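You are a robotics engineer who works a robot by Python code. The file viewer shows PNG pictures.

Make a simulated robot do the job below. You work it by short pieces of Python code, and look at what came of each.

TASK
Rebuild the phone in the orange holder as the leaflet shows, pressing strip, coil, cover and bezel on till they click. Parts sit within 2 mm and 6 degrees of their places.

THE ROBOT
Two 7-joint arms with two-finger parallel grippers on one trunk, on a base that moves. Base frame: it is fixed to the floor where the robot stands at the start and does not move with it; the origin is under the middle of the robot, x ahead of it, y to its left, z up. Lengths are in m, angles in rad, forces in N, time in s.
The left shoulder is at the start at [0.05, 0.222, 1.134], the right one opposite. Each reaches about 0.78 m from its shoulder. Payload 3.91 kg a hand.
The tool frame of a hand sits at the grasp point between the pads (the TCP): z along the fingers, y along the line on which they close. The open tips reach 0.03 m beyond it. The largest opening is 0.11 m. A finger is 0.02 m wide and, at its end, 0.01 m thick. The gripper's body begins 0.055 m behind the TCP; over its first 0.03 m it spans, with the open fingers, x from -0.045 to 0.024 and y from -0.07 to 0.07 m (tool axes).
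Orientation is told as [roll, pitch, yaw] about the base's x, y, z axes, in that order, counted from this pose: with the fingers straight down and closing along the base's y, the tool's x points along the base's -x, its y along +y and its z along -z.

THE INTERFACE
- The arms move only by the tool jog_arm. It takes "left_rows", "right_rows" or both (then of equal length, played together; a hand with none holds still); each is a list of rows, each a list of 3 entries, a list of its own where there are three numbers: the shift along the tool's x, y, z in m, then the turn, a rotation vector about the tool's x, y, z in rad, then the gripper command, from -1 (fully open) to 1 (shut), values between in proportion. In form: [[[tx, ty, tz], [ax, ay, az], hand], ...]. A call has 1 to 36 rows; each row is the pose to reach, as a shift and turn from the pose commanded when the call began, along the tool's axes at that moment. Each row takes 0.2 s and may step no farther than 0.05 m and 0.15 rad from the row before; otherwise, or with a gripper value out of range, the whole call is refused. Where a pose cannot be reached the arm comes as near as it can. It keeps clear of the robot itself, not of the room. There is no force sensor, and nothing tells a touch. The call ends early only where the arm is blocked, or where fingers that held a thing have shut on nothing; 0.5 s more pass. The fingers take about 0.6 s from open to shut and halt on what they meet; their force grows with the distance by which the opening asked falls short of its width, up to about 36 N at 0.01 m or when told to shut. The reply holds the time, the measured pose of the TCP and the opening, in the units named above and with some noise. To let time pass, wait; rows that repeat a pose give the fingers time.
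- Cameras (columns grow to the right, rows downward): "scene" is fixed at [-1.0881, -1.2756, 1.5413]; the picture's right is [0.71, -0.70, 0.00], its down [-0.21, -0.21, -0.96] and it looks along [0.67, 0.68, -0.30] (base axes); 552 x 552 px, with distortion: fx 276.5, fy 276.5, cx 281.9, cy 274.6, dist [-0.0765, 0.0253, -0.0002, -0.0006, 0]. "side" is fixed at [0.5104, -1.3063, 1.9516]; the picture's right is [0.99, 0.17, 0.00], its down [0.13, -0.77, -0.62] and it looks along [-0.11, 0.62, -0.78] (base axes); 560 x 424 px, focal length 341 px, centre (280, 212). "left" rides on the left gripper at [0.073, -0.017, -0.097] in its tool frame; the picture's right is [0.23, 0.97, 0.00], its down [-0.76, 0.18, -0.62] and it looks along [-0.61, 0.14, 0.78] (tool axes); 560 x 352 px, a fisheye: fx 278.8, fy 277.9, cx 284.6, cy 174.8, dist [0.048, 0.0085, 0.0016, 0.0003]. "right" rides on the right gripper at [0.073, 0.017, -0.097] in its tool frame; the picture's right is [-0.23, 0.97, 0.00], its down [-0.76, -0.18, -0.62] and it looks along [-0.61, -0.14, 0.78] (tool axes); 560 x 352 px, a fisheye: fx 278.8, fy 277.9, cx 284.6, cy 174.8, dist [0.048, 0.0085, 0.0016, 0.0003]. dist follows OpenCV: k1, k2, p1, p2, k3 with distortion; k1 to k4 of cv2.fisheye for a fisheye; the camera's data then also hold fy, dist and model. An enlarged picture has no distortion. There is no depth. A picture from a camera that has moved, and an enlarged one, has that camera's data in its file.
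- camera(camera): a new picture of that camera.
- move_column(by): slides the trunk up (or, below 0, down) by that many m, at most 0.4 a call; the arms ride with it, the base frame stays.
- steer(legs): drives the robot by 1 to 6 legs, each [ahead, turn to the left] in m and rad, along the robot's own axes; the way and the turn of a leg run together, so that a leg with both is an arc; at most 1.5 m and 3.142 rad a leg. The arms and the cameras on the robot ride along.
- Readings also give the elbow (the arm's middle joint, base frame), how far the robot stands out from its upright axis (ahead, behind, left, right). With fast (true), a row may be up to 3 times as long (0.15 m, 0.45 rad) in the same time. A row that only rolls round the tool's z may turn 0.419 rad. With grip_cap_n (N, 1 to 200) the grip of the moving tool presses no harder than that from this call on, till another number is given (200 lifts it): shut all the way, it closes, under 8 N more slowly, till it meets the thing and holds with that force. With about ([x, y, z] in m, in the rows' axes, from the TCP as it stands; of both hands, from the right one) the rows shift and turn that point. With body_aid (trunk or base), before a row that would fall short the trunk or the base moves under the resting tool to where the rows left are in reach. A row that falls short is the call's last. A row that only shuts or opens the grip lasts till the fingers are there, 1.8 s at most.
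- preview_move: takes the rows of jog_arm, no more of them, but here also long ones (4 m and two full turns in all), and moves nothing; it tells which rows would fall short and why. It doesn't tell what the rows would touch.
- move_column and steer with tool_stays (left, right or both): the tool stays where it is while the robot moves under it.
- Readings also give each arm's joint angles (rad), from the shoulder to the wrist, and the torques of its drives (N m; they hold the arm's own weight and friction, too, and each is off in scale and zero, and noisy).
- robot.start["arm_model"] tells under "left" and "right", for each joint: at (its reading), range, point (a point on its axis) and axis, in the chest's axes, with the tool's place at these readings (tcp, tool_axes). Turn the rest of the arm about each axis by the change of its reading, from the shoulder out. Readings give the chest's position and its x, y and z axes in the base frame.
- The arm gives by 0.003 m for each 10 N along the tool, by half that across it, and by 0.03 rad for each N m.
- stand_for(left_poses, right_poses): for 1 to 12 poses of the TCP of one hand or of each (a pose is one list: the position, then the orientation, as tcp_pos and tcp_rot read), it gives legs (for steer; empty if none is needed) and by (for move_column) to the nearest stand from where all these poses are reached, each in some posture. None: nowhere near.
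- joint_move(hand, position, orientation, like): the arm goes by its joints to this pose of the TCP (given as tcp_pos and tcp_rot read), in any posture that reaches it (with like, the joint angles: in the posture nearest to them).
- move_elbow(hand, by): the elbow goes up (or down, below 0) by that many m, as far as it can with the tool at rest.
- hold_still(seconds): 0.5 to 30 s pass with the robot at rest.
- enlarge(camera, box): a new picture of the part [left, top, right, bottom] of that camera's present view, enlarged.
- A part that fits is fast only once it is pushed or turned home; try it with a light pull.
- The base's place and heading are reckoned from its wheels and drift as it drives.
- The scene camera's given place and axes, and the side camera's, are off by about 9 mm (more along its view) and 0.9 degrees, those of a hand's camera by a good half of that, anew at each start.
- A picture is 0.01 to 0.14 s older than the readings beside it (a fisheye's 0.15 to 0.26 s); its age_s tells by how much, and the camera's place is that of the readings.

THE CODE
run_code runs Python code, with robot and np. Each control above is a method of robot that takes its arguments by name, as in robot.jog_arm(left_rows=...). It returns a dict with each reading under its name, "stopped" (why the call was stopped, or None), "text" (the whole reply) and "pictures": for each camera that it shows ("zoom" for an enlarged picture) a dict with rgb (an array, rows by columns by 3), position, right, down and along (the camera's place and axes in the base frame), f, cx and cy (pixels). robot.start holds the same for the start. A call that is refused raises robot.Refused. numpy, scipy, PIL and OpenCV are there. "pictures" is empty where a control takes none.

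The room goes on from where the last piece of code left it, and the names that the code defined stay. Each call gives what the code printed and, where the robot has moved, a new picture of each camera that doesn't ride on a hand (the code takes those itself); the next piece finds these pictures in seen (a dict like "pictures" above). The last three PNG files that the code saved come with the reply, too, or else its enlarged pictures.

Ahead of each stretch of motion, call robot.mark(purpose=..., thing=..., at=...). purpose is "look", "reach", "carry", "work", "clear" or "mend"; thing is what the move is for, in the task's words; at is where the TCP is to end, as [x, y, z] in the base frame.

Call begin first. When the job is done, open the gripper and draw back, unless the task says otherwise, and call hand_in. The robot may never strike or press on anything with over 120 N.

Request:
begin()

```text
The code runs in /workdir/runs/start0.
t: 0.0
left_tcp_pos: [0.4031, -0.0096, 1.1301]
left_tcp_rot: [0.001, -0.002, 0.003]
left_grip_width: 0.1098
left_joint angles: [1.941, 0.183, -1.421, 1.464, 1.92, -1.813, 1.354]
left_joint torques: [14.86, 1.03, 6.91, -0.46, 0.03, -0.01, -0.06]
left_elbow: [0.3251, 0.2559, 1.2423]
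right_tcp_pos: [0.2547, -0.3147, 1.1267]
right_tcp_rot: [0.001, 0.0, -0.002]
right_grip_width: 0.11
right_joint angles: [0.042, 1.827, 0.6, 2.25, -0.942, 1.868, -2.29]
right_joint torques: [5.31, 7.87, 2.9, -3.88, 0.01, 0.0, -0.01]
right_elbow: [0.0631, -0.5066, 1.2206]
trunk travel left (down, up): [-0.376, 0.107]
robot x, y, heading: [-0.0001, -0.0013, 0.001]
stands out: [0.449, 0.293, 0.317, 0.577]
chest position: [-0.0002, -0.0, 1.1348]
chest axes: [[1.0, 0.0, 0.0], [0.0, 1.0, 0.0], [0.0, 0.0, 1.0]]
at 0 s; pictures: scene, side
```

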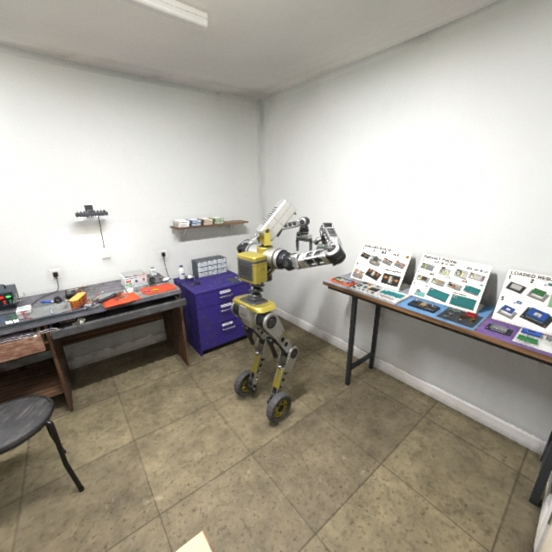

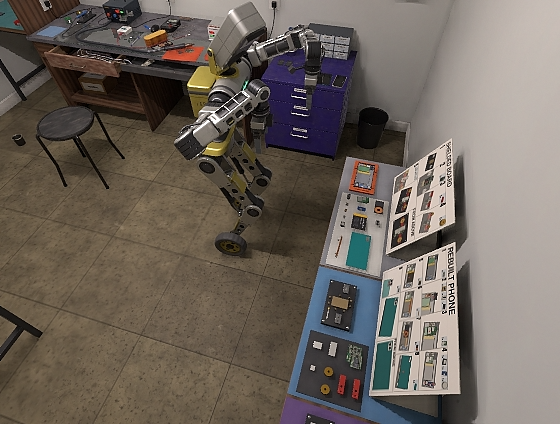

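```python
from PIL import Image
import json
print(robot.start.keys())
def save(p,name,scale=1):
    im=Image.fromarray(p['rgb'])
    if scale!=1: im=im.resize((int(im.width*scale),int(im.height*scale)),Image.LANCZOS)
    im.save(name)
r=robot.enlarge(camera='side',box=[360,235,475,405]); save(r['pictures']['zoom'],'a.png'); print(r['text'], r['pictures']['zoom']['rgb'].shape)
r=robot.enlarge(camera='side',box=[310,145,410,285]); save(r['pictures']['zoom'],'b.png')
r=robot.enlarge(camera='scene',box=[400,245,500,330]); save(r['pictures']['zoom'],'c.png')
```

```text
dict_keys(['stopped', 'text', 't', 'left_tcp_pos', 'left_tcp_rot', 'left_grip_width', 'left_joint angles', 'left_joint torques', 'left_elbow', 'right_tcp_pos', 'right_tcp_rot', 'right_grip_width', 'right_joint angles', 'right_joint torques', 'right_elbow', 'trunk travel left (down, up)', 'robot x, y, heading', 'stands out', 'chest position', 'chest axes', 'pictures', 'arm_model'])
2.49 times; it has an f, cx and cy of its own (424, 560, 3)
at 0 s; pictures: a.png, b.png, c.png
```

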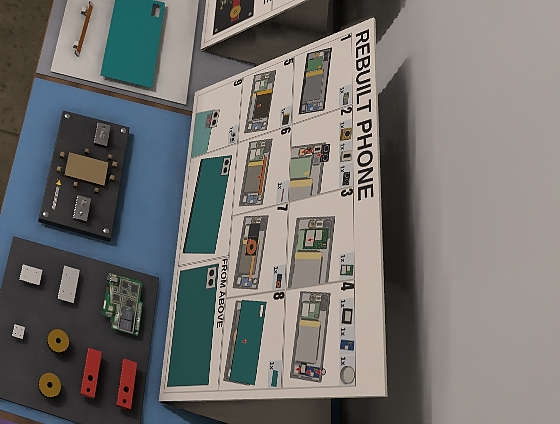

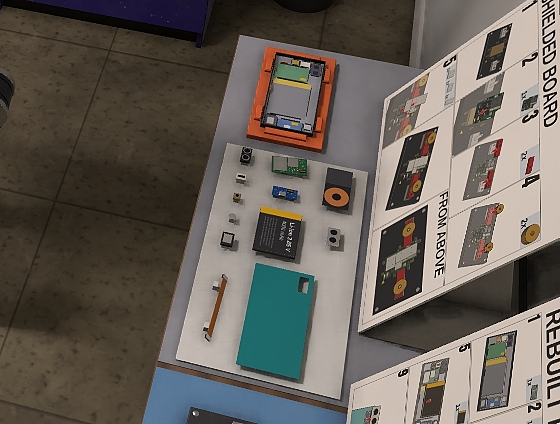

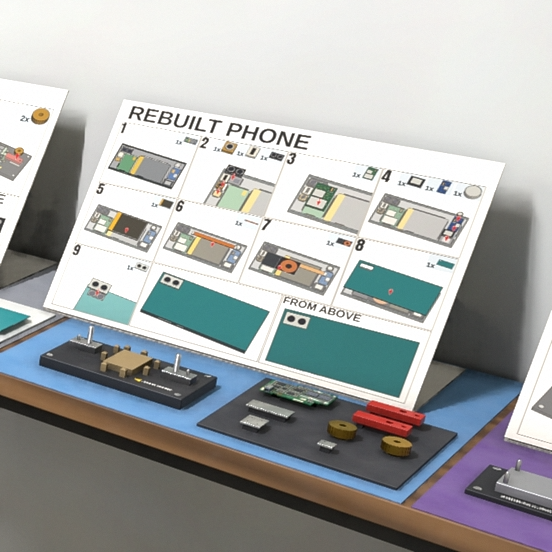

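```python
import cv2
def zoom(cam,box,name=None,scale=1,rot=0):
    r=robot.enlarge(camera=cam,box=[float(b) for b in box]); p=r['pictures']['zoom']
    if name:
        im=Image.fromarray(p['rgb'])
        if scale!=1: im=im.resize((int(im.width*scale),int(im.height*scale)),Image.BICUBIC)
        if rot: im=im.rotate(rot,expand=True)
        im.save(name)
    return p
a=zoom('side',[400,248,465,313],'a.png',2,90)
b=zoom('side',[400,300,465,365],'b.png',2,90)
c=zoom('side',[390,340,455,405],'c.png',2,90)
print({k:v for k,v in a.items() if k!='rgb'})
```

```text
{'position': array([ 0.5104, -1.3063,  1.9516]), 'right': array([0.9854, 0.1703, 0.    ]), 'down': array([ 0.1329, -0.7692, -0.625 ]), 'along': array([-0.1064,  0.6158, -0.7806]), 'f': 2221.8, 'cx': -714.8, 'cy': -234.8, 'age_s': 0.103}
at 0 s; pictures: a.png, b.png, c.png
```

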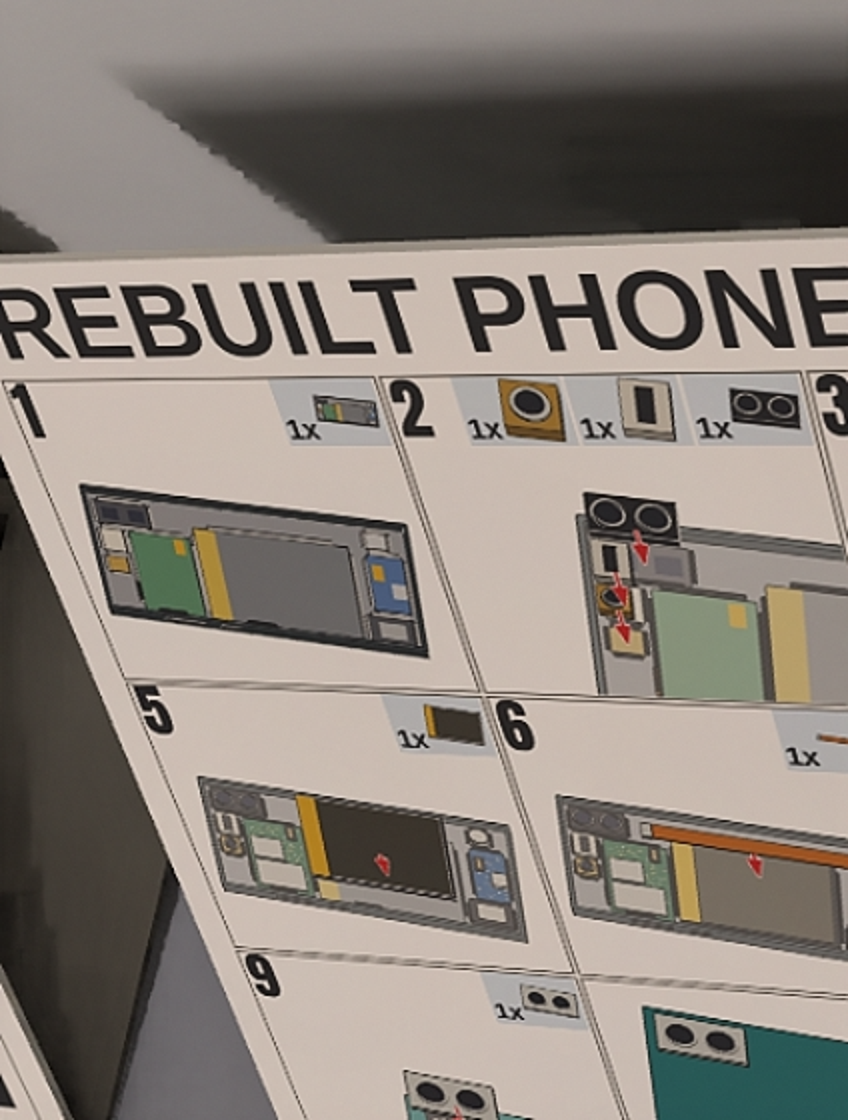

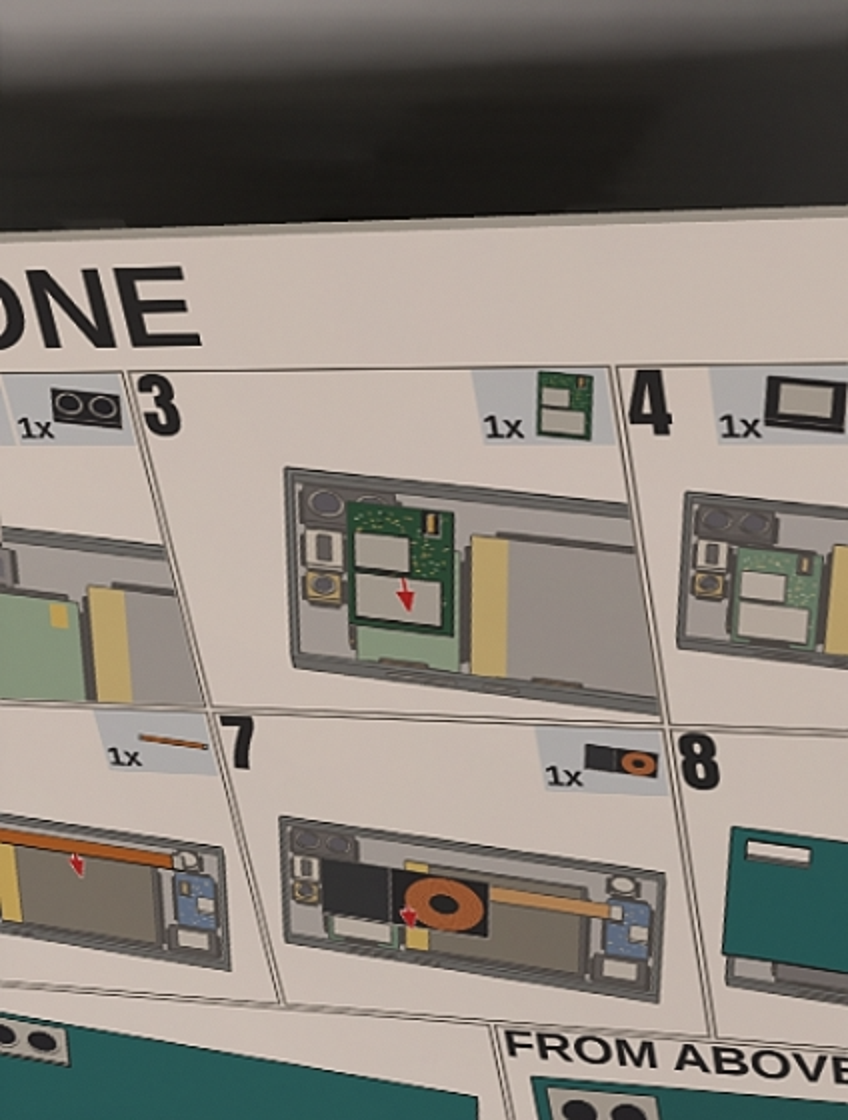

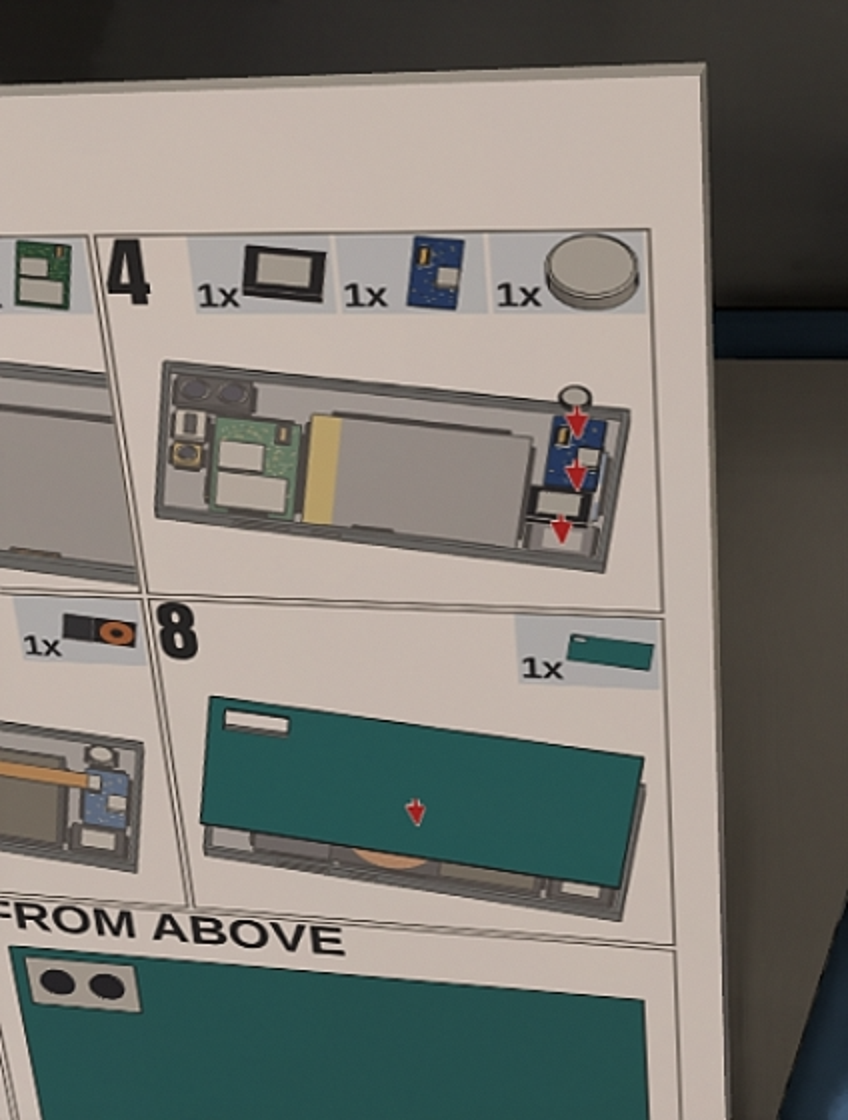

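```python
a=zoom('side',[340,152,388,200],'a.png',2,0)
b=zoom('side',[333,185,393,245],'b.png',2,0)
c=zoom('side',[323,222,383,282],'c.png',2,0)
SA,SB,SC=a,b,c
```

```text
at 0 s; pictures: a.png, b.png, c.png
```

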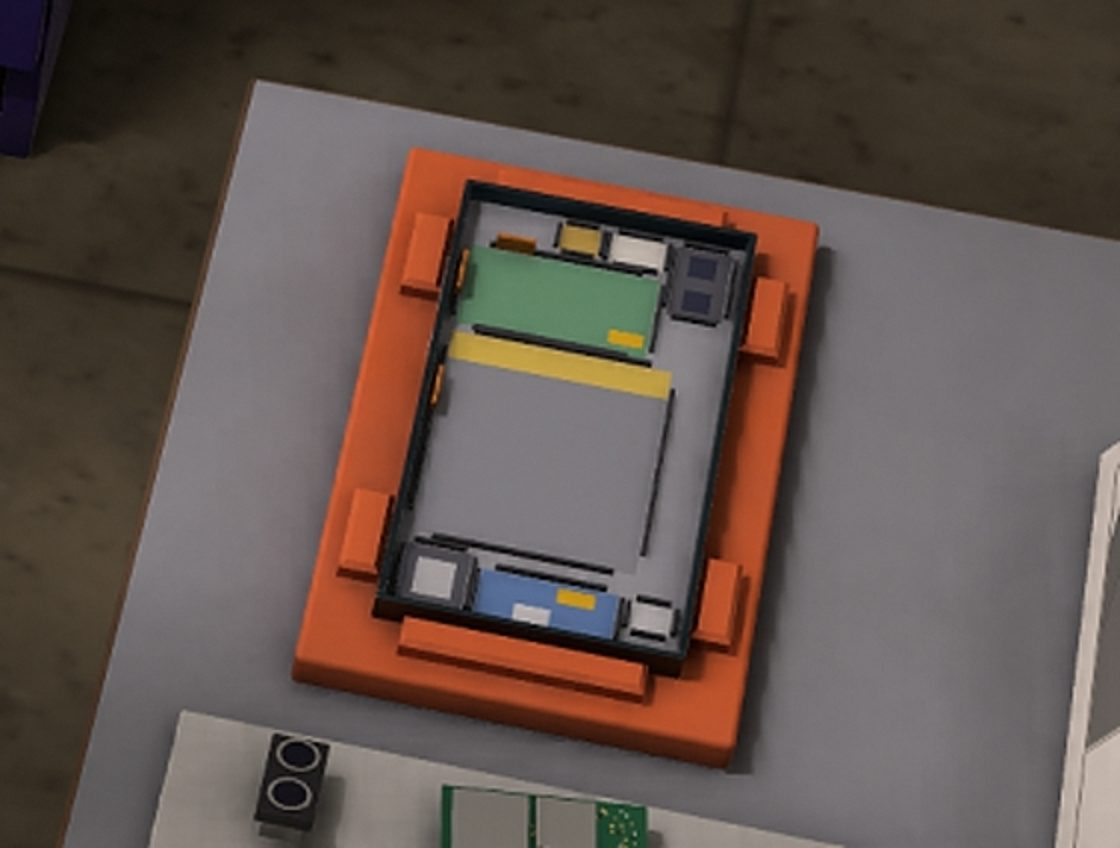

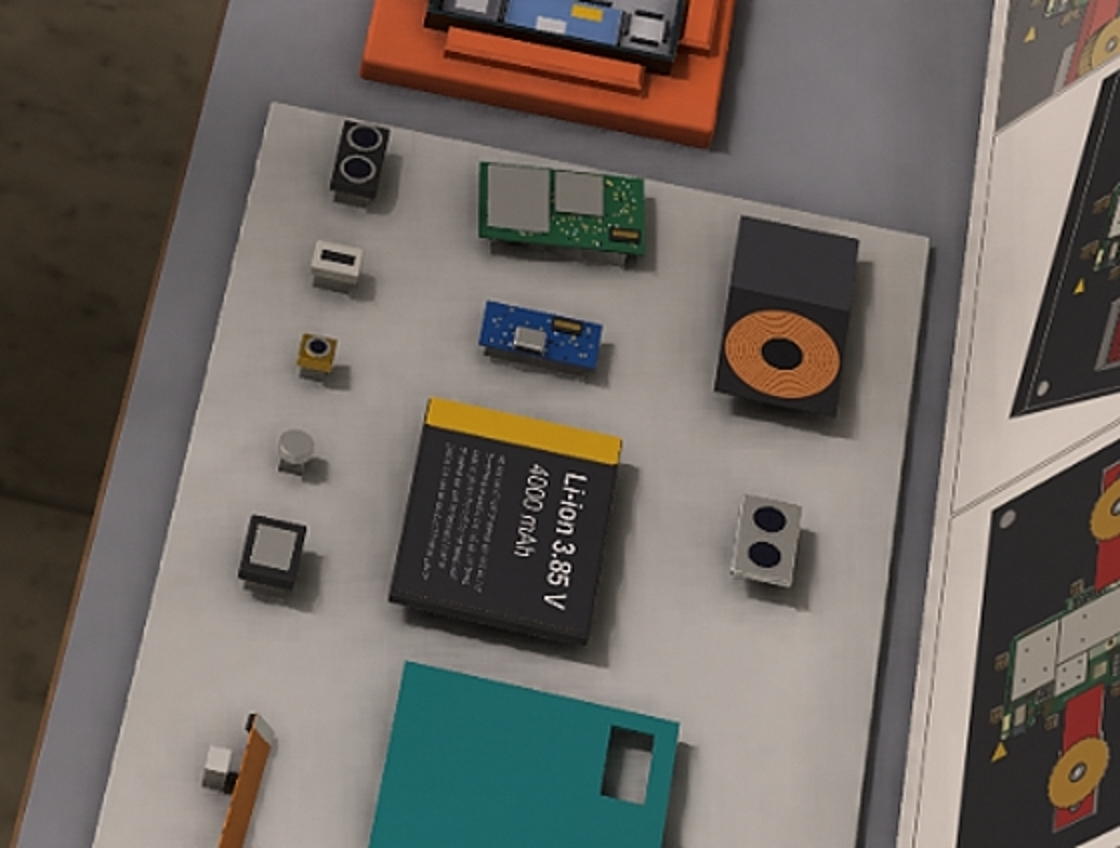

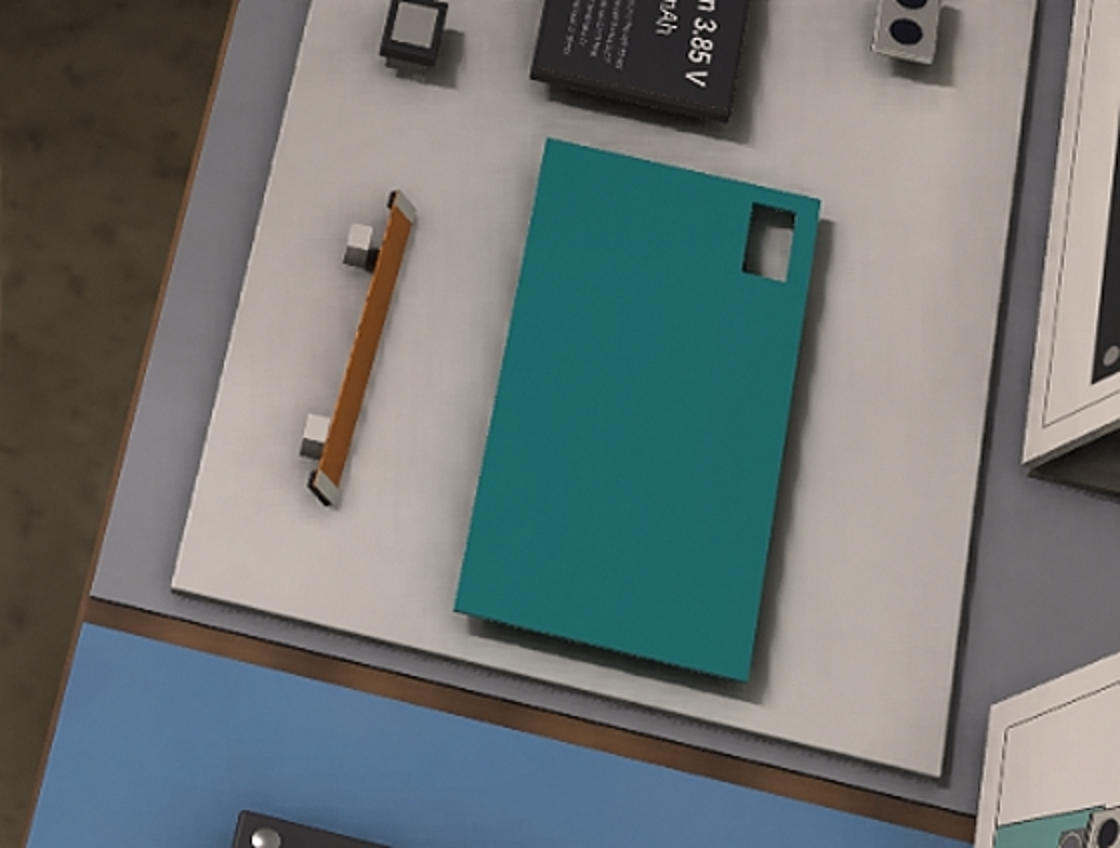

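```python
a=zoom('side',[325,232,353,260],'a.png',2,0)
b=zoom('scene',[320,265,370,305],'b.png',2,0)
c=zoom('scene',[355,270,410,310],'c.png',2,0)
CB,CC=b,c
```

```text
at 0 s; pictures: a.png, b.png, c.png
```

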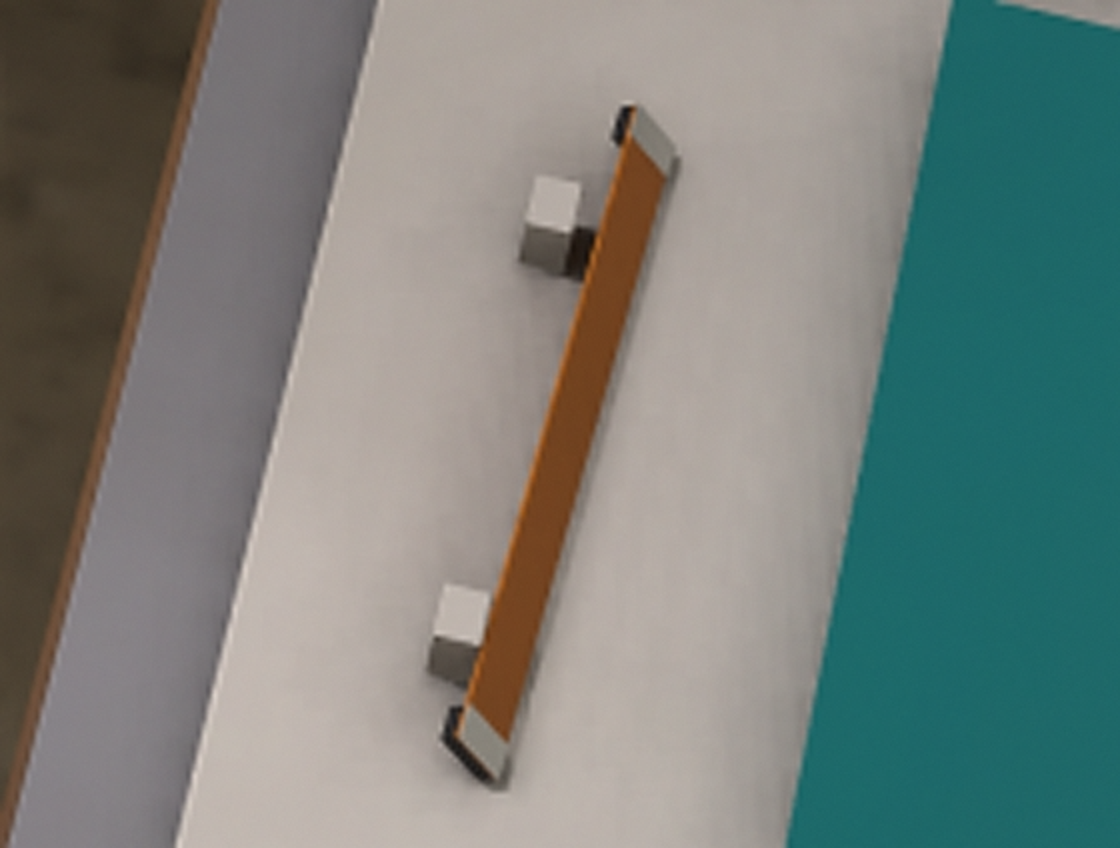

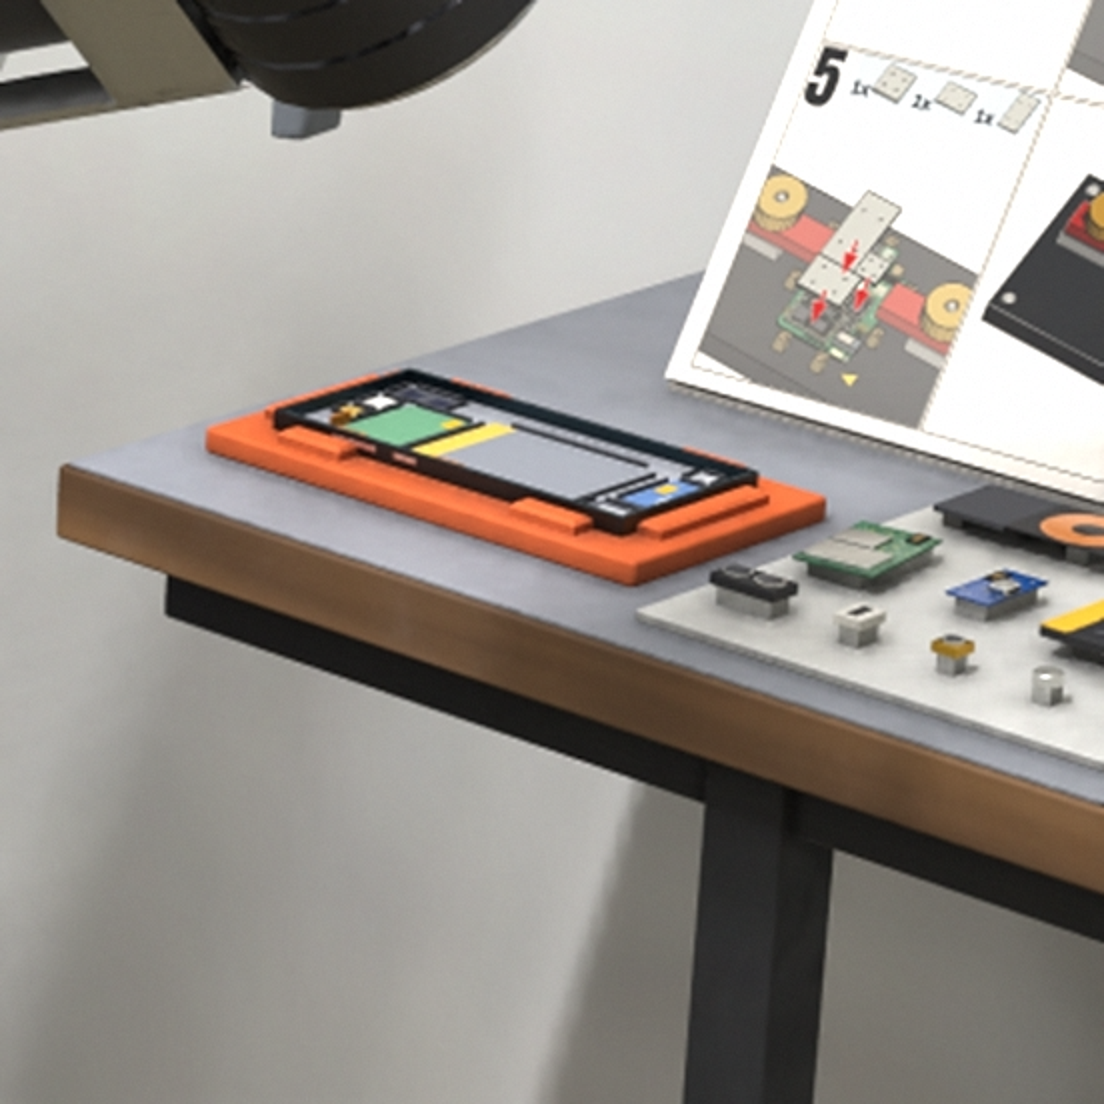

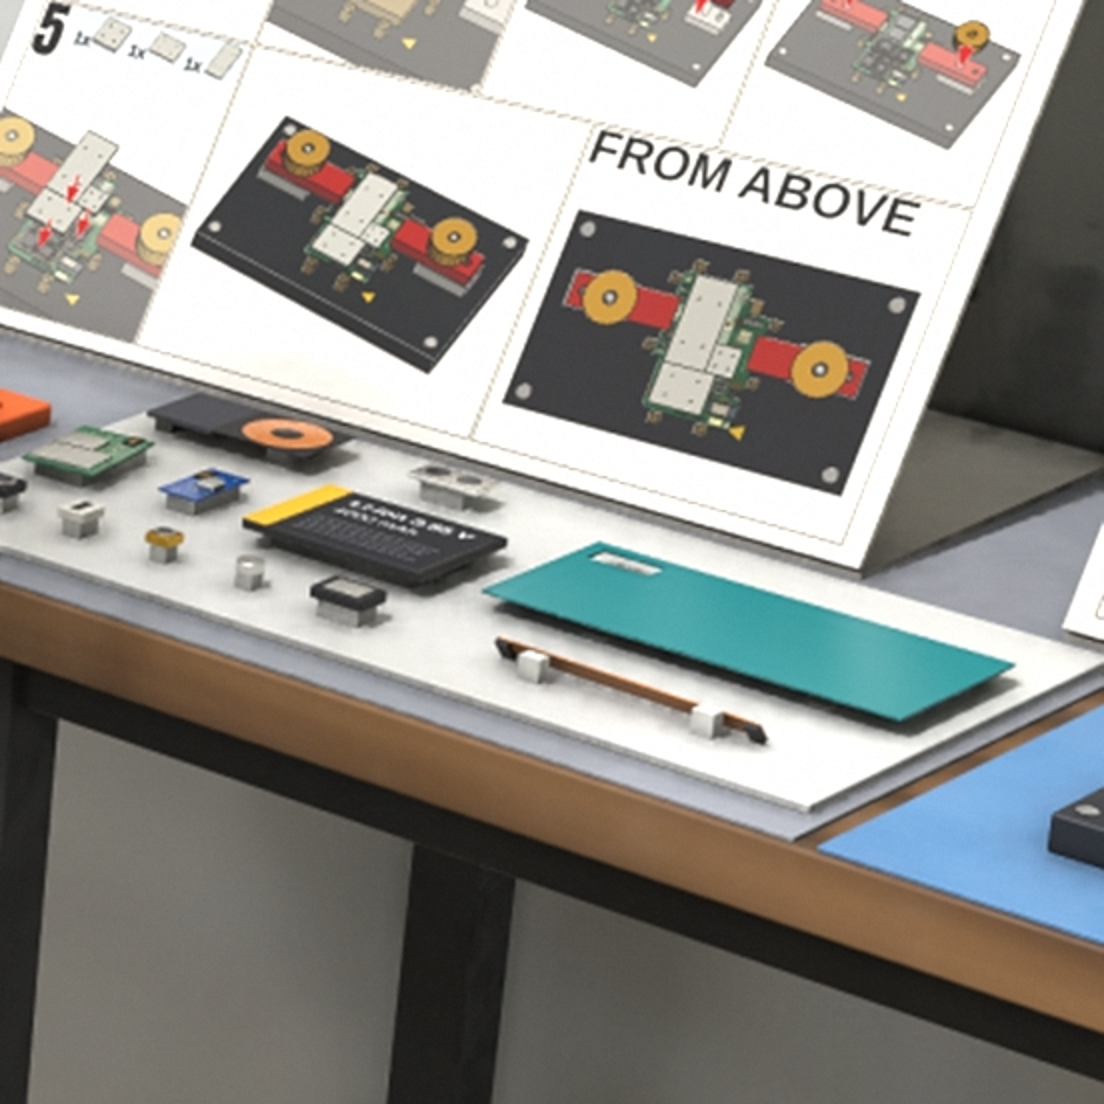

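```python
np.set_printoptions(precision=4,suppress=True,linewidth=150)
def ray(p,u,v):
    d=np.array(p['along'])+np.array(p['right'])*(u-p['cx'])/p['f']+np.array(p['down'])*(v-p['cy'])/p['f']
    return np.array(p['position'],float),d/np.linalg.norm(d)
def tri(rays):
    A=np.zeros((3,3));b=np.zeros(3)
    for o,d in rays:
        M=np.eye(3)-np.outer(d,d);A+=M;b+=M@o
    x=np.linalg.solve(A,b)
    return x,[np.linalg.norm(np.cross(x-o,d)) for o,d in rays]
def onz(r,z):
    o,d=r; return o+d*(z-o[2])/d[2]
pairs={'table corner':((SA,256,80),(CB,65,466)),
'holder near-right top':((SA,295,660),(CB,635,563)),
'holder near-left top':((SA,412,150),(CB,207,428)),
'holder far-right top':((SA,735,747),(CB,826,498)),
'phone nr':((SA,376,597),(CB,630,516)),
'phone nl':((SA,469,181),(CB,275,408)),
'phone fl':((SA,756,233),(CB,410,369)),
'phone fr':((SA,686,657),(CB,759,470)),
'mat nl':((SB,272,102),(CB,638,610)),
'mat nr':((SC,172,588),(CC,810,806)),
'cover nr':((SC,455,610),(CC,900,719)),
'cover nl':((SC,547,139),(CC,484,591)),
'cover fl':((SC,821,200),(CC,598,542)),
'cover fr':((SC,749,682),(CC,1016,664)),
'leaf nr':((SC,1024,463),(CC,860,571)),
'frontcam':((SB,318,347),(CB,953,640)),
'motor':((SB,296,443),(CB,1048,673)),
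'bezel':((SB,767,537),(CC,452,477)),
'coil':((SB,782,354),(CC,287,434)),
}
for k,(a,b) in pairs.items():
    print(k,*tri([ray(a[0],a[1]/2,a[2]/2),ray(b[0],b[1]/2,b[2]/2)]))
print(robot.start['arm_model'])
l=robot.camera(camera='left'); r=robot.camera(camera='right')
save(l['pictures']['left'],'a.png',2); save(r['pictures']['right'],'b.png',2)
print({k:v for k,v in l['pictures']['left'].items() if k!='rgb'}); print(l['text']); print(l.keys())
```

```text
table corner [ 0.6171 -0.0279  0.8363] [np.float64(0.003998212733581139), np.float64(0.003998212733580952)]
holder near-right top [ 0.6357 -0.2555  0.851 ] [np.float64(0.004558280669772556), np.float64(0.004558280669772707)]
holder near-left top [ 0.6584 -0.0612  0.8485] [np.float64(0.004832859246410667), np.float64(0.004832859246410601)]
holder far-right top [ 0.7433 -0.2657  0.8508] [np.float64(0.004804824271604857), np.float64(0.004804824271604892)]
phone nr [ 0.6535 -0.241   0.8606] [np.float64(0.003819965827863168), np.float64(0.0038199658278633628)]
phone nl [ 0.6724 -0.0808  0.8575] [np.float64(0.0048542745718550846), np.float64(0.004854274571854909)]
phone fl [ 0.7472 -0.0885  0.8576] [np.float64(0.004604222193816463), np.float64(0.0046042221938165425)]
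phone fr [ 0.7295 -0.2464  0.8599] [np.float64(0.004719160927918396), np.float64(0.0047191609279187)]
mat nl [ 0.6096 -0.273   0.8456] [np.float64(0.003949179591432292), np.float64(0.003949179591432004)]
mat nr [ 0.5675 -0.6454  0.8489] [np.float64(0.0028644258204332637), np.float64(0.002864425820433154)]
cover nr [ 0.6398 -0.6439  0.8577] [np.float64(0.003499100405314556), np.float64(0.003499100405314586)]
cover nl [ 0.6575 -0.488   0.8563] [np.float64(0.0035789690190257614), np.float64(0.003578969019025866)]
cover fl [ 0.7329 -0.4952  0.8565] [np.float64(0.004323217356587202), np.float64(0.004323217356587231)]
cover fr [ 0.715  -0.6524  0.8586] [np.float64(0.003784087926552259), np.float64(0.0037840879265525346)]
leaf nr [ 0.7878 -0.5686  0.8507] [np.float64(0.0038269892488288102), np.float64(0.0038269892488287426)]
frontcam [ 0.6273 -0.3792  0.858 ] [np.float64(0.004014010487925136), np.float64(0.004014010487925238)]
motor [ 0.623  -0.4156  0.8574] [np.float64(0.004074223305615274), np.float64(0.004074223305615061)]
bezel [ 0.7567 -0.4267  0.858 ] [np.float64(0.004642635379305067), np.float64(0.004642635379304923)]
coil [ 0.7618 -0.3565  0.8564] [np.float64(0.00464838878601759), np.float64(0.0046483887860177785)]
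{'left': {'at': [1.94011, 0.18274, -1.42017, 1.46503, 1.91934, -1.8141, 1.3542], 'range': [[-1.15192, 2.96706], [-0.40143, 2.56563], [-2.56563, 2.56563], [0.03491, 2.51327], [-2.86234, 2.86234], [-2.00713, 2.00713], [-3.00197, 3.00197]], 'point': [[0.05, 0.1578, 0.0], [0.05, 0.2222, 0.0], [0.1319, 0.2385, 0.0317], [0.3252, 0.2569, 0.1097], [0.3625, 0.1752, 0.1386], [0.4035, -0.0104, 0.1858], [0.4035, -0.0104, 0.1308]], 'axis': [[0.0, -1.0, 0.0], [-0.361, 0.0, 0.9326], [-0.9171, -0.1817, -0.355], [0.3823, -0.1476, -0.9122], [-0.2095, 0.9476, -0.2412], [-0.9764, -0.2158, 0.0], [0.0, 0.0002, 1.0]], 'slides': [False, False, False, False, False, False, False], 'tcp': [0.4035, -0.0104, -0.0042], 'tool_axes': [[-1.0, -0.0009, 0.0], [-0.0009, 1.0, -0.0002], [0.0, -0.0002, -1.0]]}, 'right': {'at': [0.04206, 1.82806, 0.60127, 2.24921, -0.94178, 1.8682, -2.2897], 'range': [[-1.15192, 2.96706], [-0.40143, 2.56563], [-2.56563, 2.56563], [0.03491, 2.51327], [-2.86234, 2.86234], [-2.00713, 2.00713], [-3.00197, 3.00197]], 'point': [[0.05, -0.1578, 0.0], [0.05, -0.2222, 0.0], [0.049, -0.3086, 0.0227], [0.0628, -0.5072, 0.0873], [0.1308, -0.4542, 0.1255], [0.2542, -0.3134, 0.1829], [0.2542, -0.3134, 0.1279]], 'axis': [[0.0, -1.0, 0.0], [-0.9991, 0.0, -0.0421], [-0.0107, -0.9671, 0.2542], [-0.5987, 0.2098, 0.773], [0.6303, 0.7189, 0.2931], [-0.7519, 0.6593, -0.0002], [0.0002, -0.0001, -1.0]], 'slides': [False, False, False, False, False, False, False], 'tcp': [0.2543, -0.3134, -0.0071], 'tool_axes': [[-1.0, 0.0009, -0.0002], [0.0009, 1.0, -0.0001], [0.0002, -0.0001, -1.0]]}}
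{'position': array([ 0.3307, -0.0272,  1.2271]), 'right': array([-0.2262,  0.974 ,  0.0005]), 'down': array([0.7616, 0.1766, 0.6235]), 'along': array([ 0.6073,  0.1414, -0.7818]), 'f': 278.8, 'cx': 284.6, 'cy': 174.8, 'fy': 277.9, 'dist': array([0.048 , 0.0085, 0.0016, 0.0003]), 'model': 'fisheye', 'age_s': 0.178}
taken
dict_keys(['stopped', 'text', 'taken', 'pictures'])
at 0 s; pictures: a.png, b.png
```

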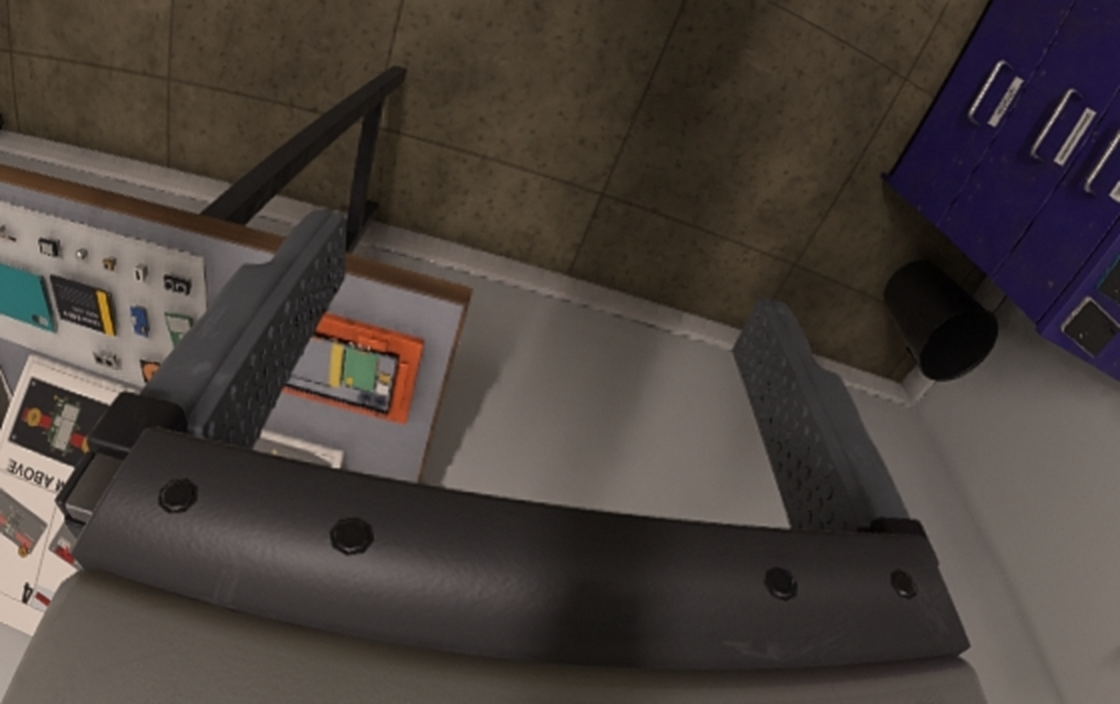

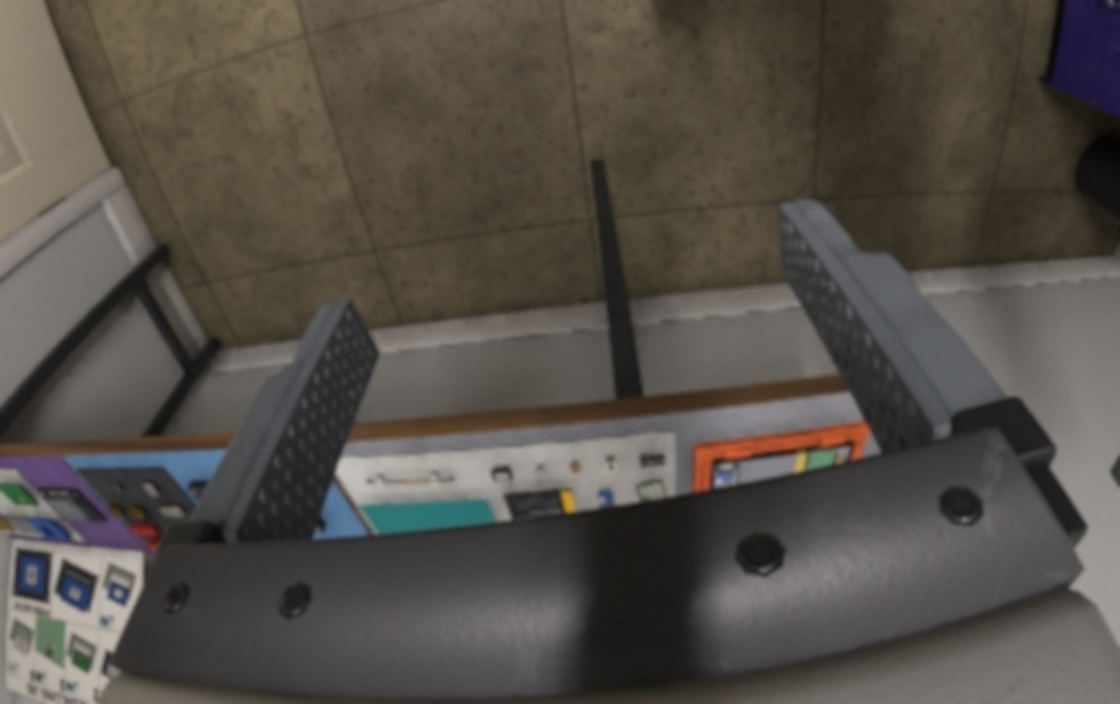

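```python
a=zoom('left',[120,90,220,160],'a.png',2,0)
b=zoom('right',[360,85,460,155],'b.png',2,0)
print({k:v for k,v in a.items() if k!='rgb'})
print({k:v for k,v in b.items() if k!='rgb'})
import time
t=time.time()
for i in range(6):
    p=robot.camera(camera='left')['pictures']['left']; print(p['position'],p['along'],p['right'])
print(time.time()-t)
c=zoom('scene',[285,210,345,270],'c.png',2,0)
```

```text
{'position': array([ 0.3307, -0.0272,  1.2271]), 'right': array([-0.2262,  0.974 ,  0.0005]), 'down': array([0.7616, 0.1766, 0.6235]), 'along': array([ 0.6073,  0.1414, -0.7818]), 'f': 1272.5, 'cx': 859.4, 'cy': 536.5, 'age_s': 0.178}
{'position': array([ 0.181 , -0.295 ,  1.2232]), 'right': array([ 0.2292,  0.9733, -0.    ]), 'down': array([ 0.7609, -0.1792,  0.6235]), 'along': array([ 0.607 , -0.143 , -0.7818]), 'f': 1224.1, 'cx': -338.7, 'cy': 555.1, 'age_s': 0.241}
[ 0.3307 -0.0272  1.2271] [ 0.6073  0.1414 -0.7818] [-0.2262  0.974   0.0005]
[ 0.3307 -0.0272  1.2271] [ 0.6073  0.1414 -0.7818] [-0.2262  0.974   0.0005]
[ 0.3307 -0.0272  1.2271] [ 0.6073  0.1414 -0.7818] [-0.2262  0.974   0.0005]
[ 0.3307 -0.0272  1.2271] [ 0.6073  0.1414 -0.7818] [-0.2262  0.974   0.0005]
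[ 0.3307 -0.0272  1.2271] [ 0.6073  0.1414 -0.7818] [-0.2262  0.974   0.0005]
[ 0.3307 -0.0272  1.2271] [ 0.6073  0.1414 -0.7818] [-0.2262  0.974   0.0005]
2.708406925201416
at 0 s; pictures: a.png, b.png, c.png
```

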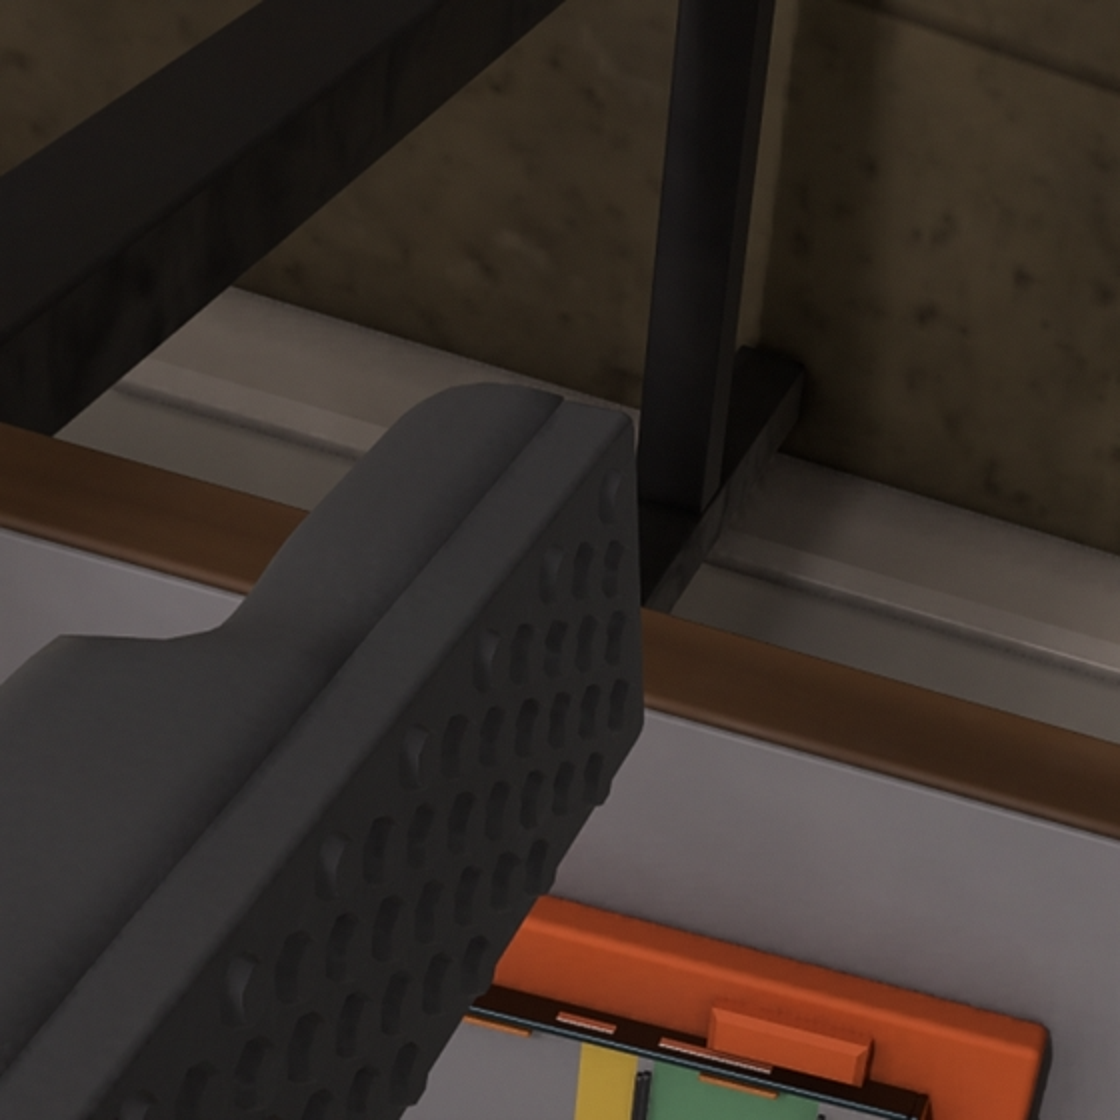

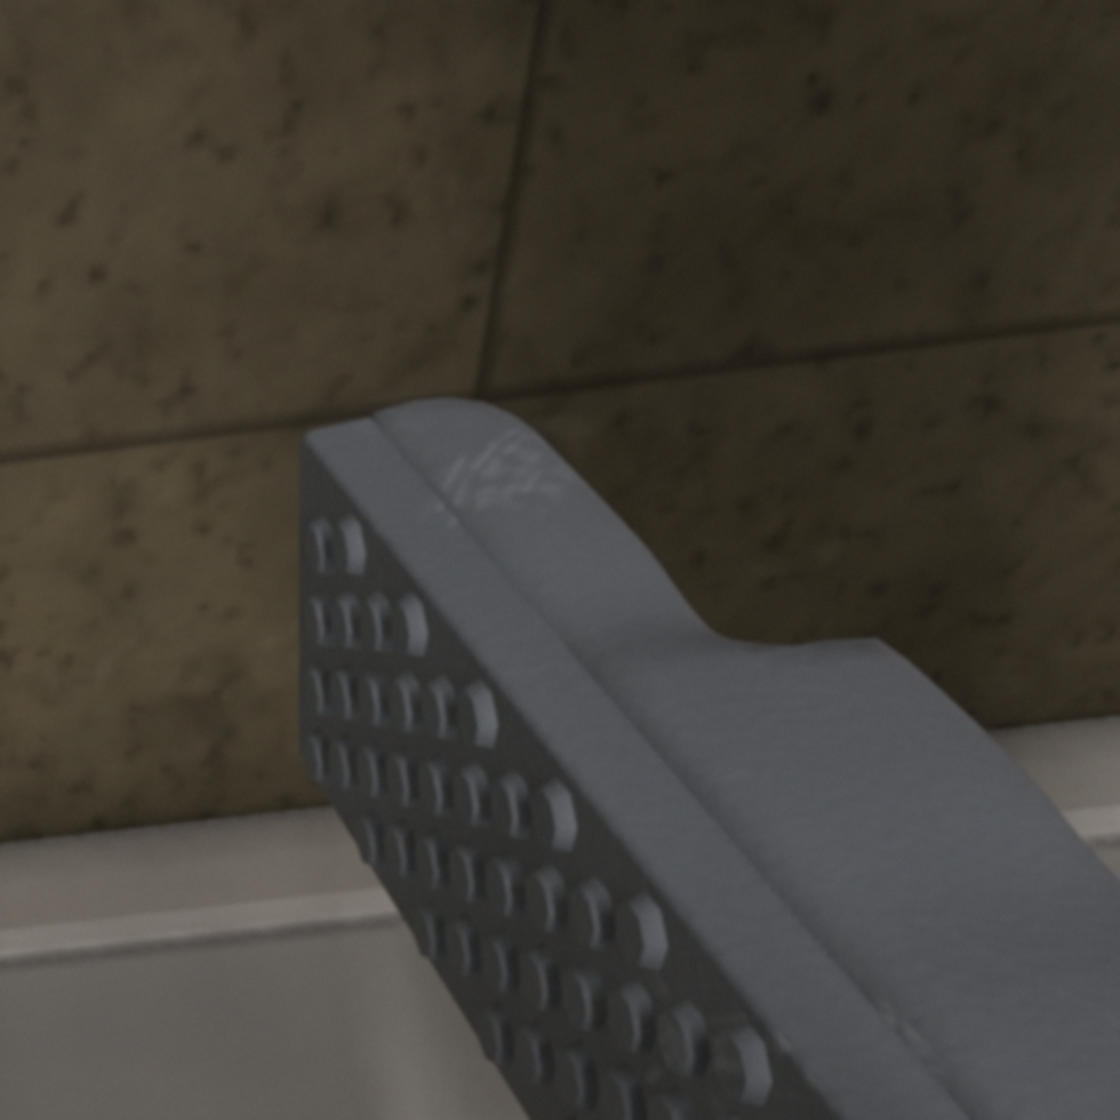

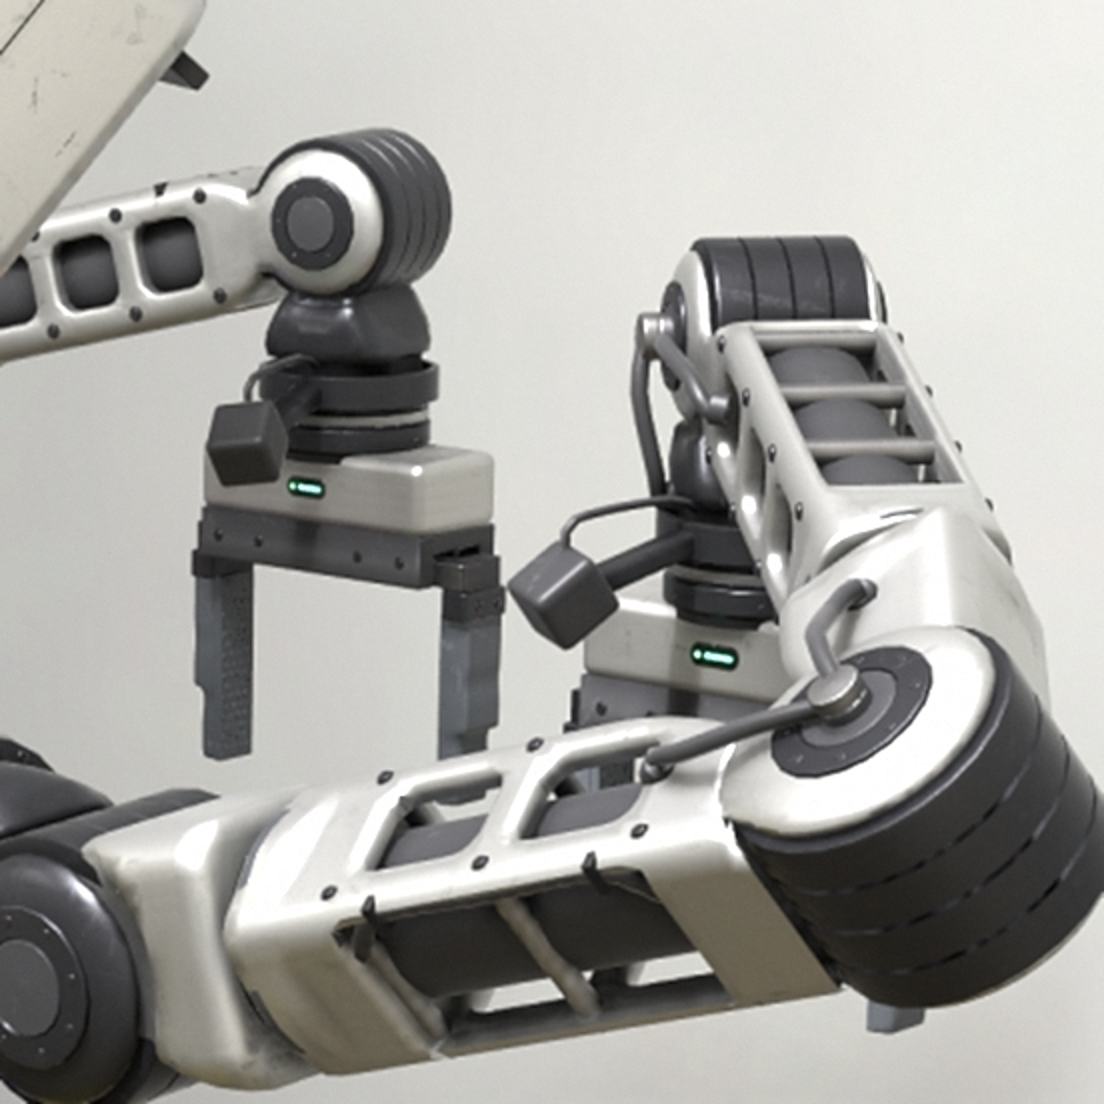

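```python
from scipy.spatial.transform import Rotation as Rot
def Rz(a): return Rot.from_euler('z',a).as_matrix()
def proj(p,X):
    X=np.asarray(X,float)-p['position']
    z=X@p['along']
    return np.stack([p['cx']+p['f']*(X@p['right'])/z,p['cy']+p['f']*(X@p['down'])/z],-1)
def ortho0(p,c,yaw,w,h,res):
    # picture: right = -v, up = +u
    a=(np.arange(int(w/res))+.5)*res-w/2; b=(np.arange(int(h/res))+.5)*res-h/2
    A,B=np.meshgrid(a,b)
    X=np.stack([-B,-A,0*A],-1)@Rz(yaw).T+c
    uv=proj(p,X).astype(np.float32)-0.5
    return cv2.remap(p['rgb'],uv[...,0],uv[...,1],cv2.INTER_CUBIC)
im=ortho0(SA,np.array([0.704,-0.168,0.853]),-0.1126,0.22,0.13,0.0002)
Image.fromarray(im).save('a.png')
im=ortho0(SB,np.array([0.70,-0.38,0.855]),-0.1126,0.24,0.22,0.0002)
Image.fromarray(im).save('b.png')
c=zoom('scene',[215,260,395,440],'c.png',2,0)
```

```text
at 0 s; pictures: a.png, b.png, c.png
```

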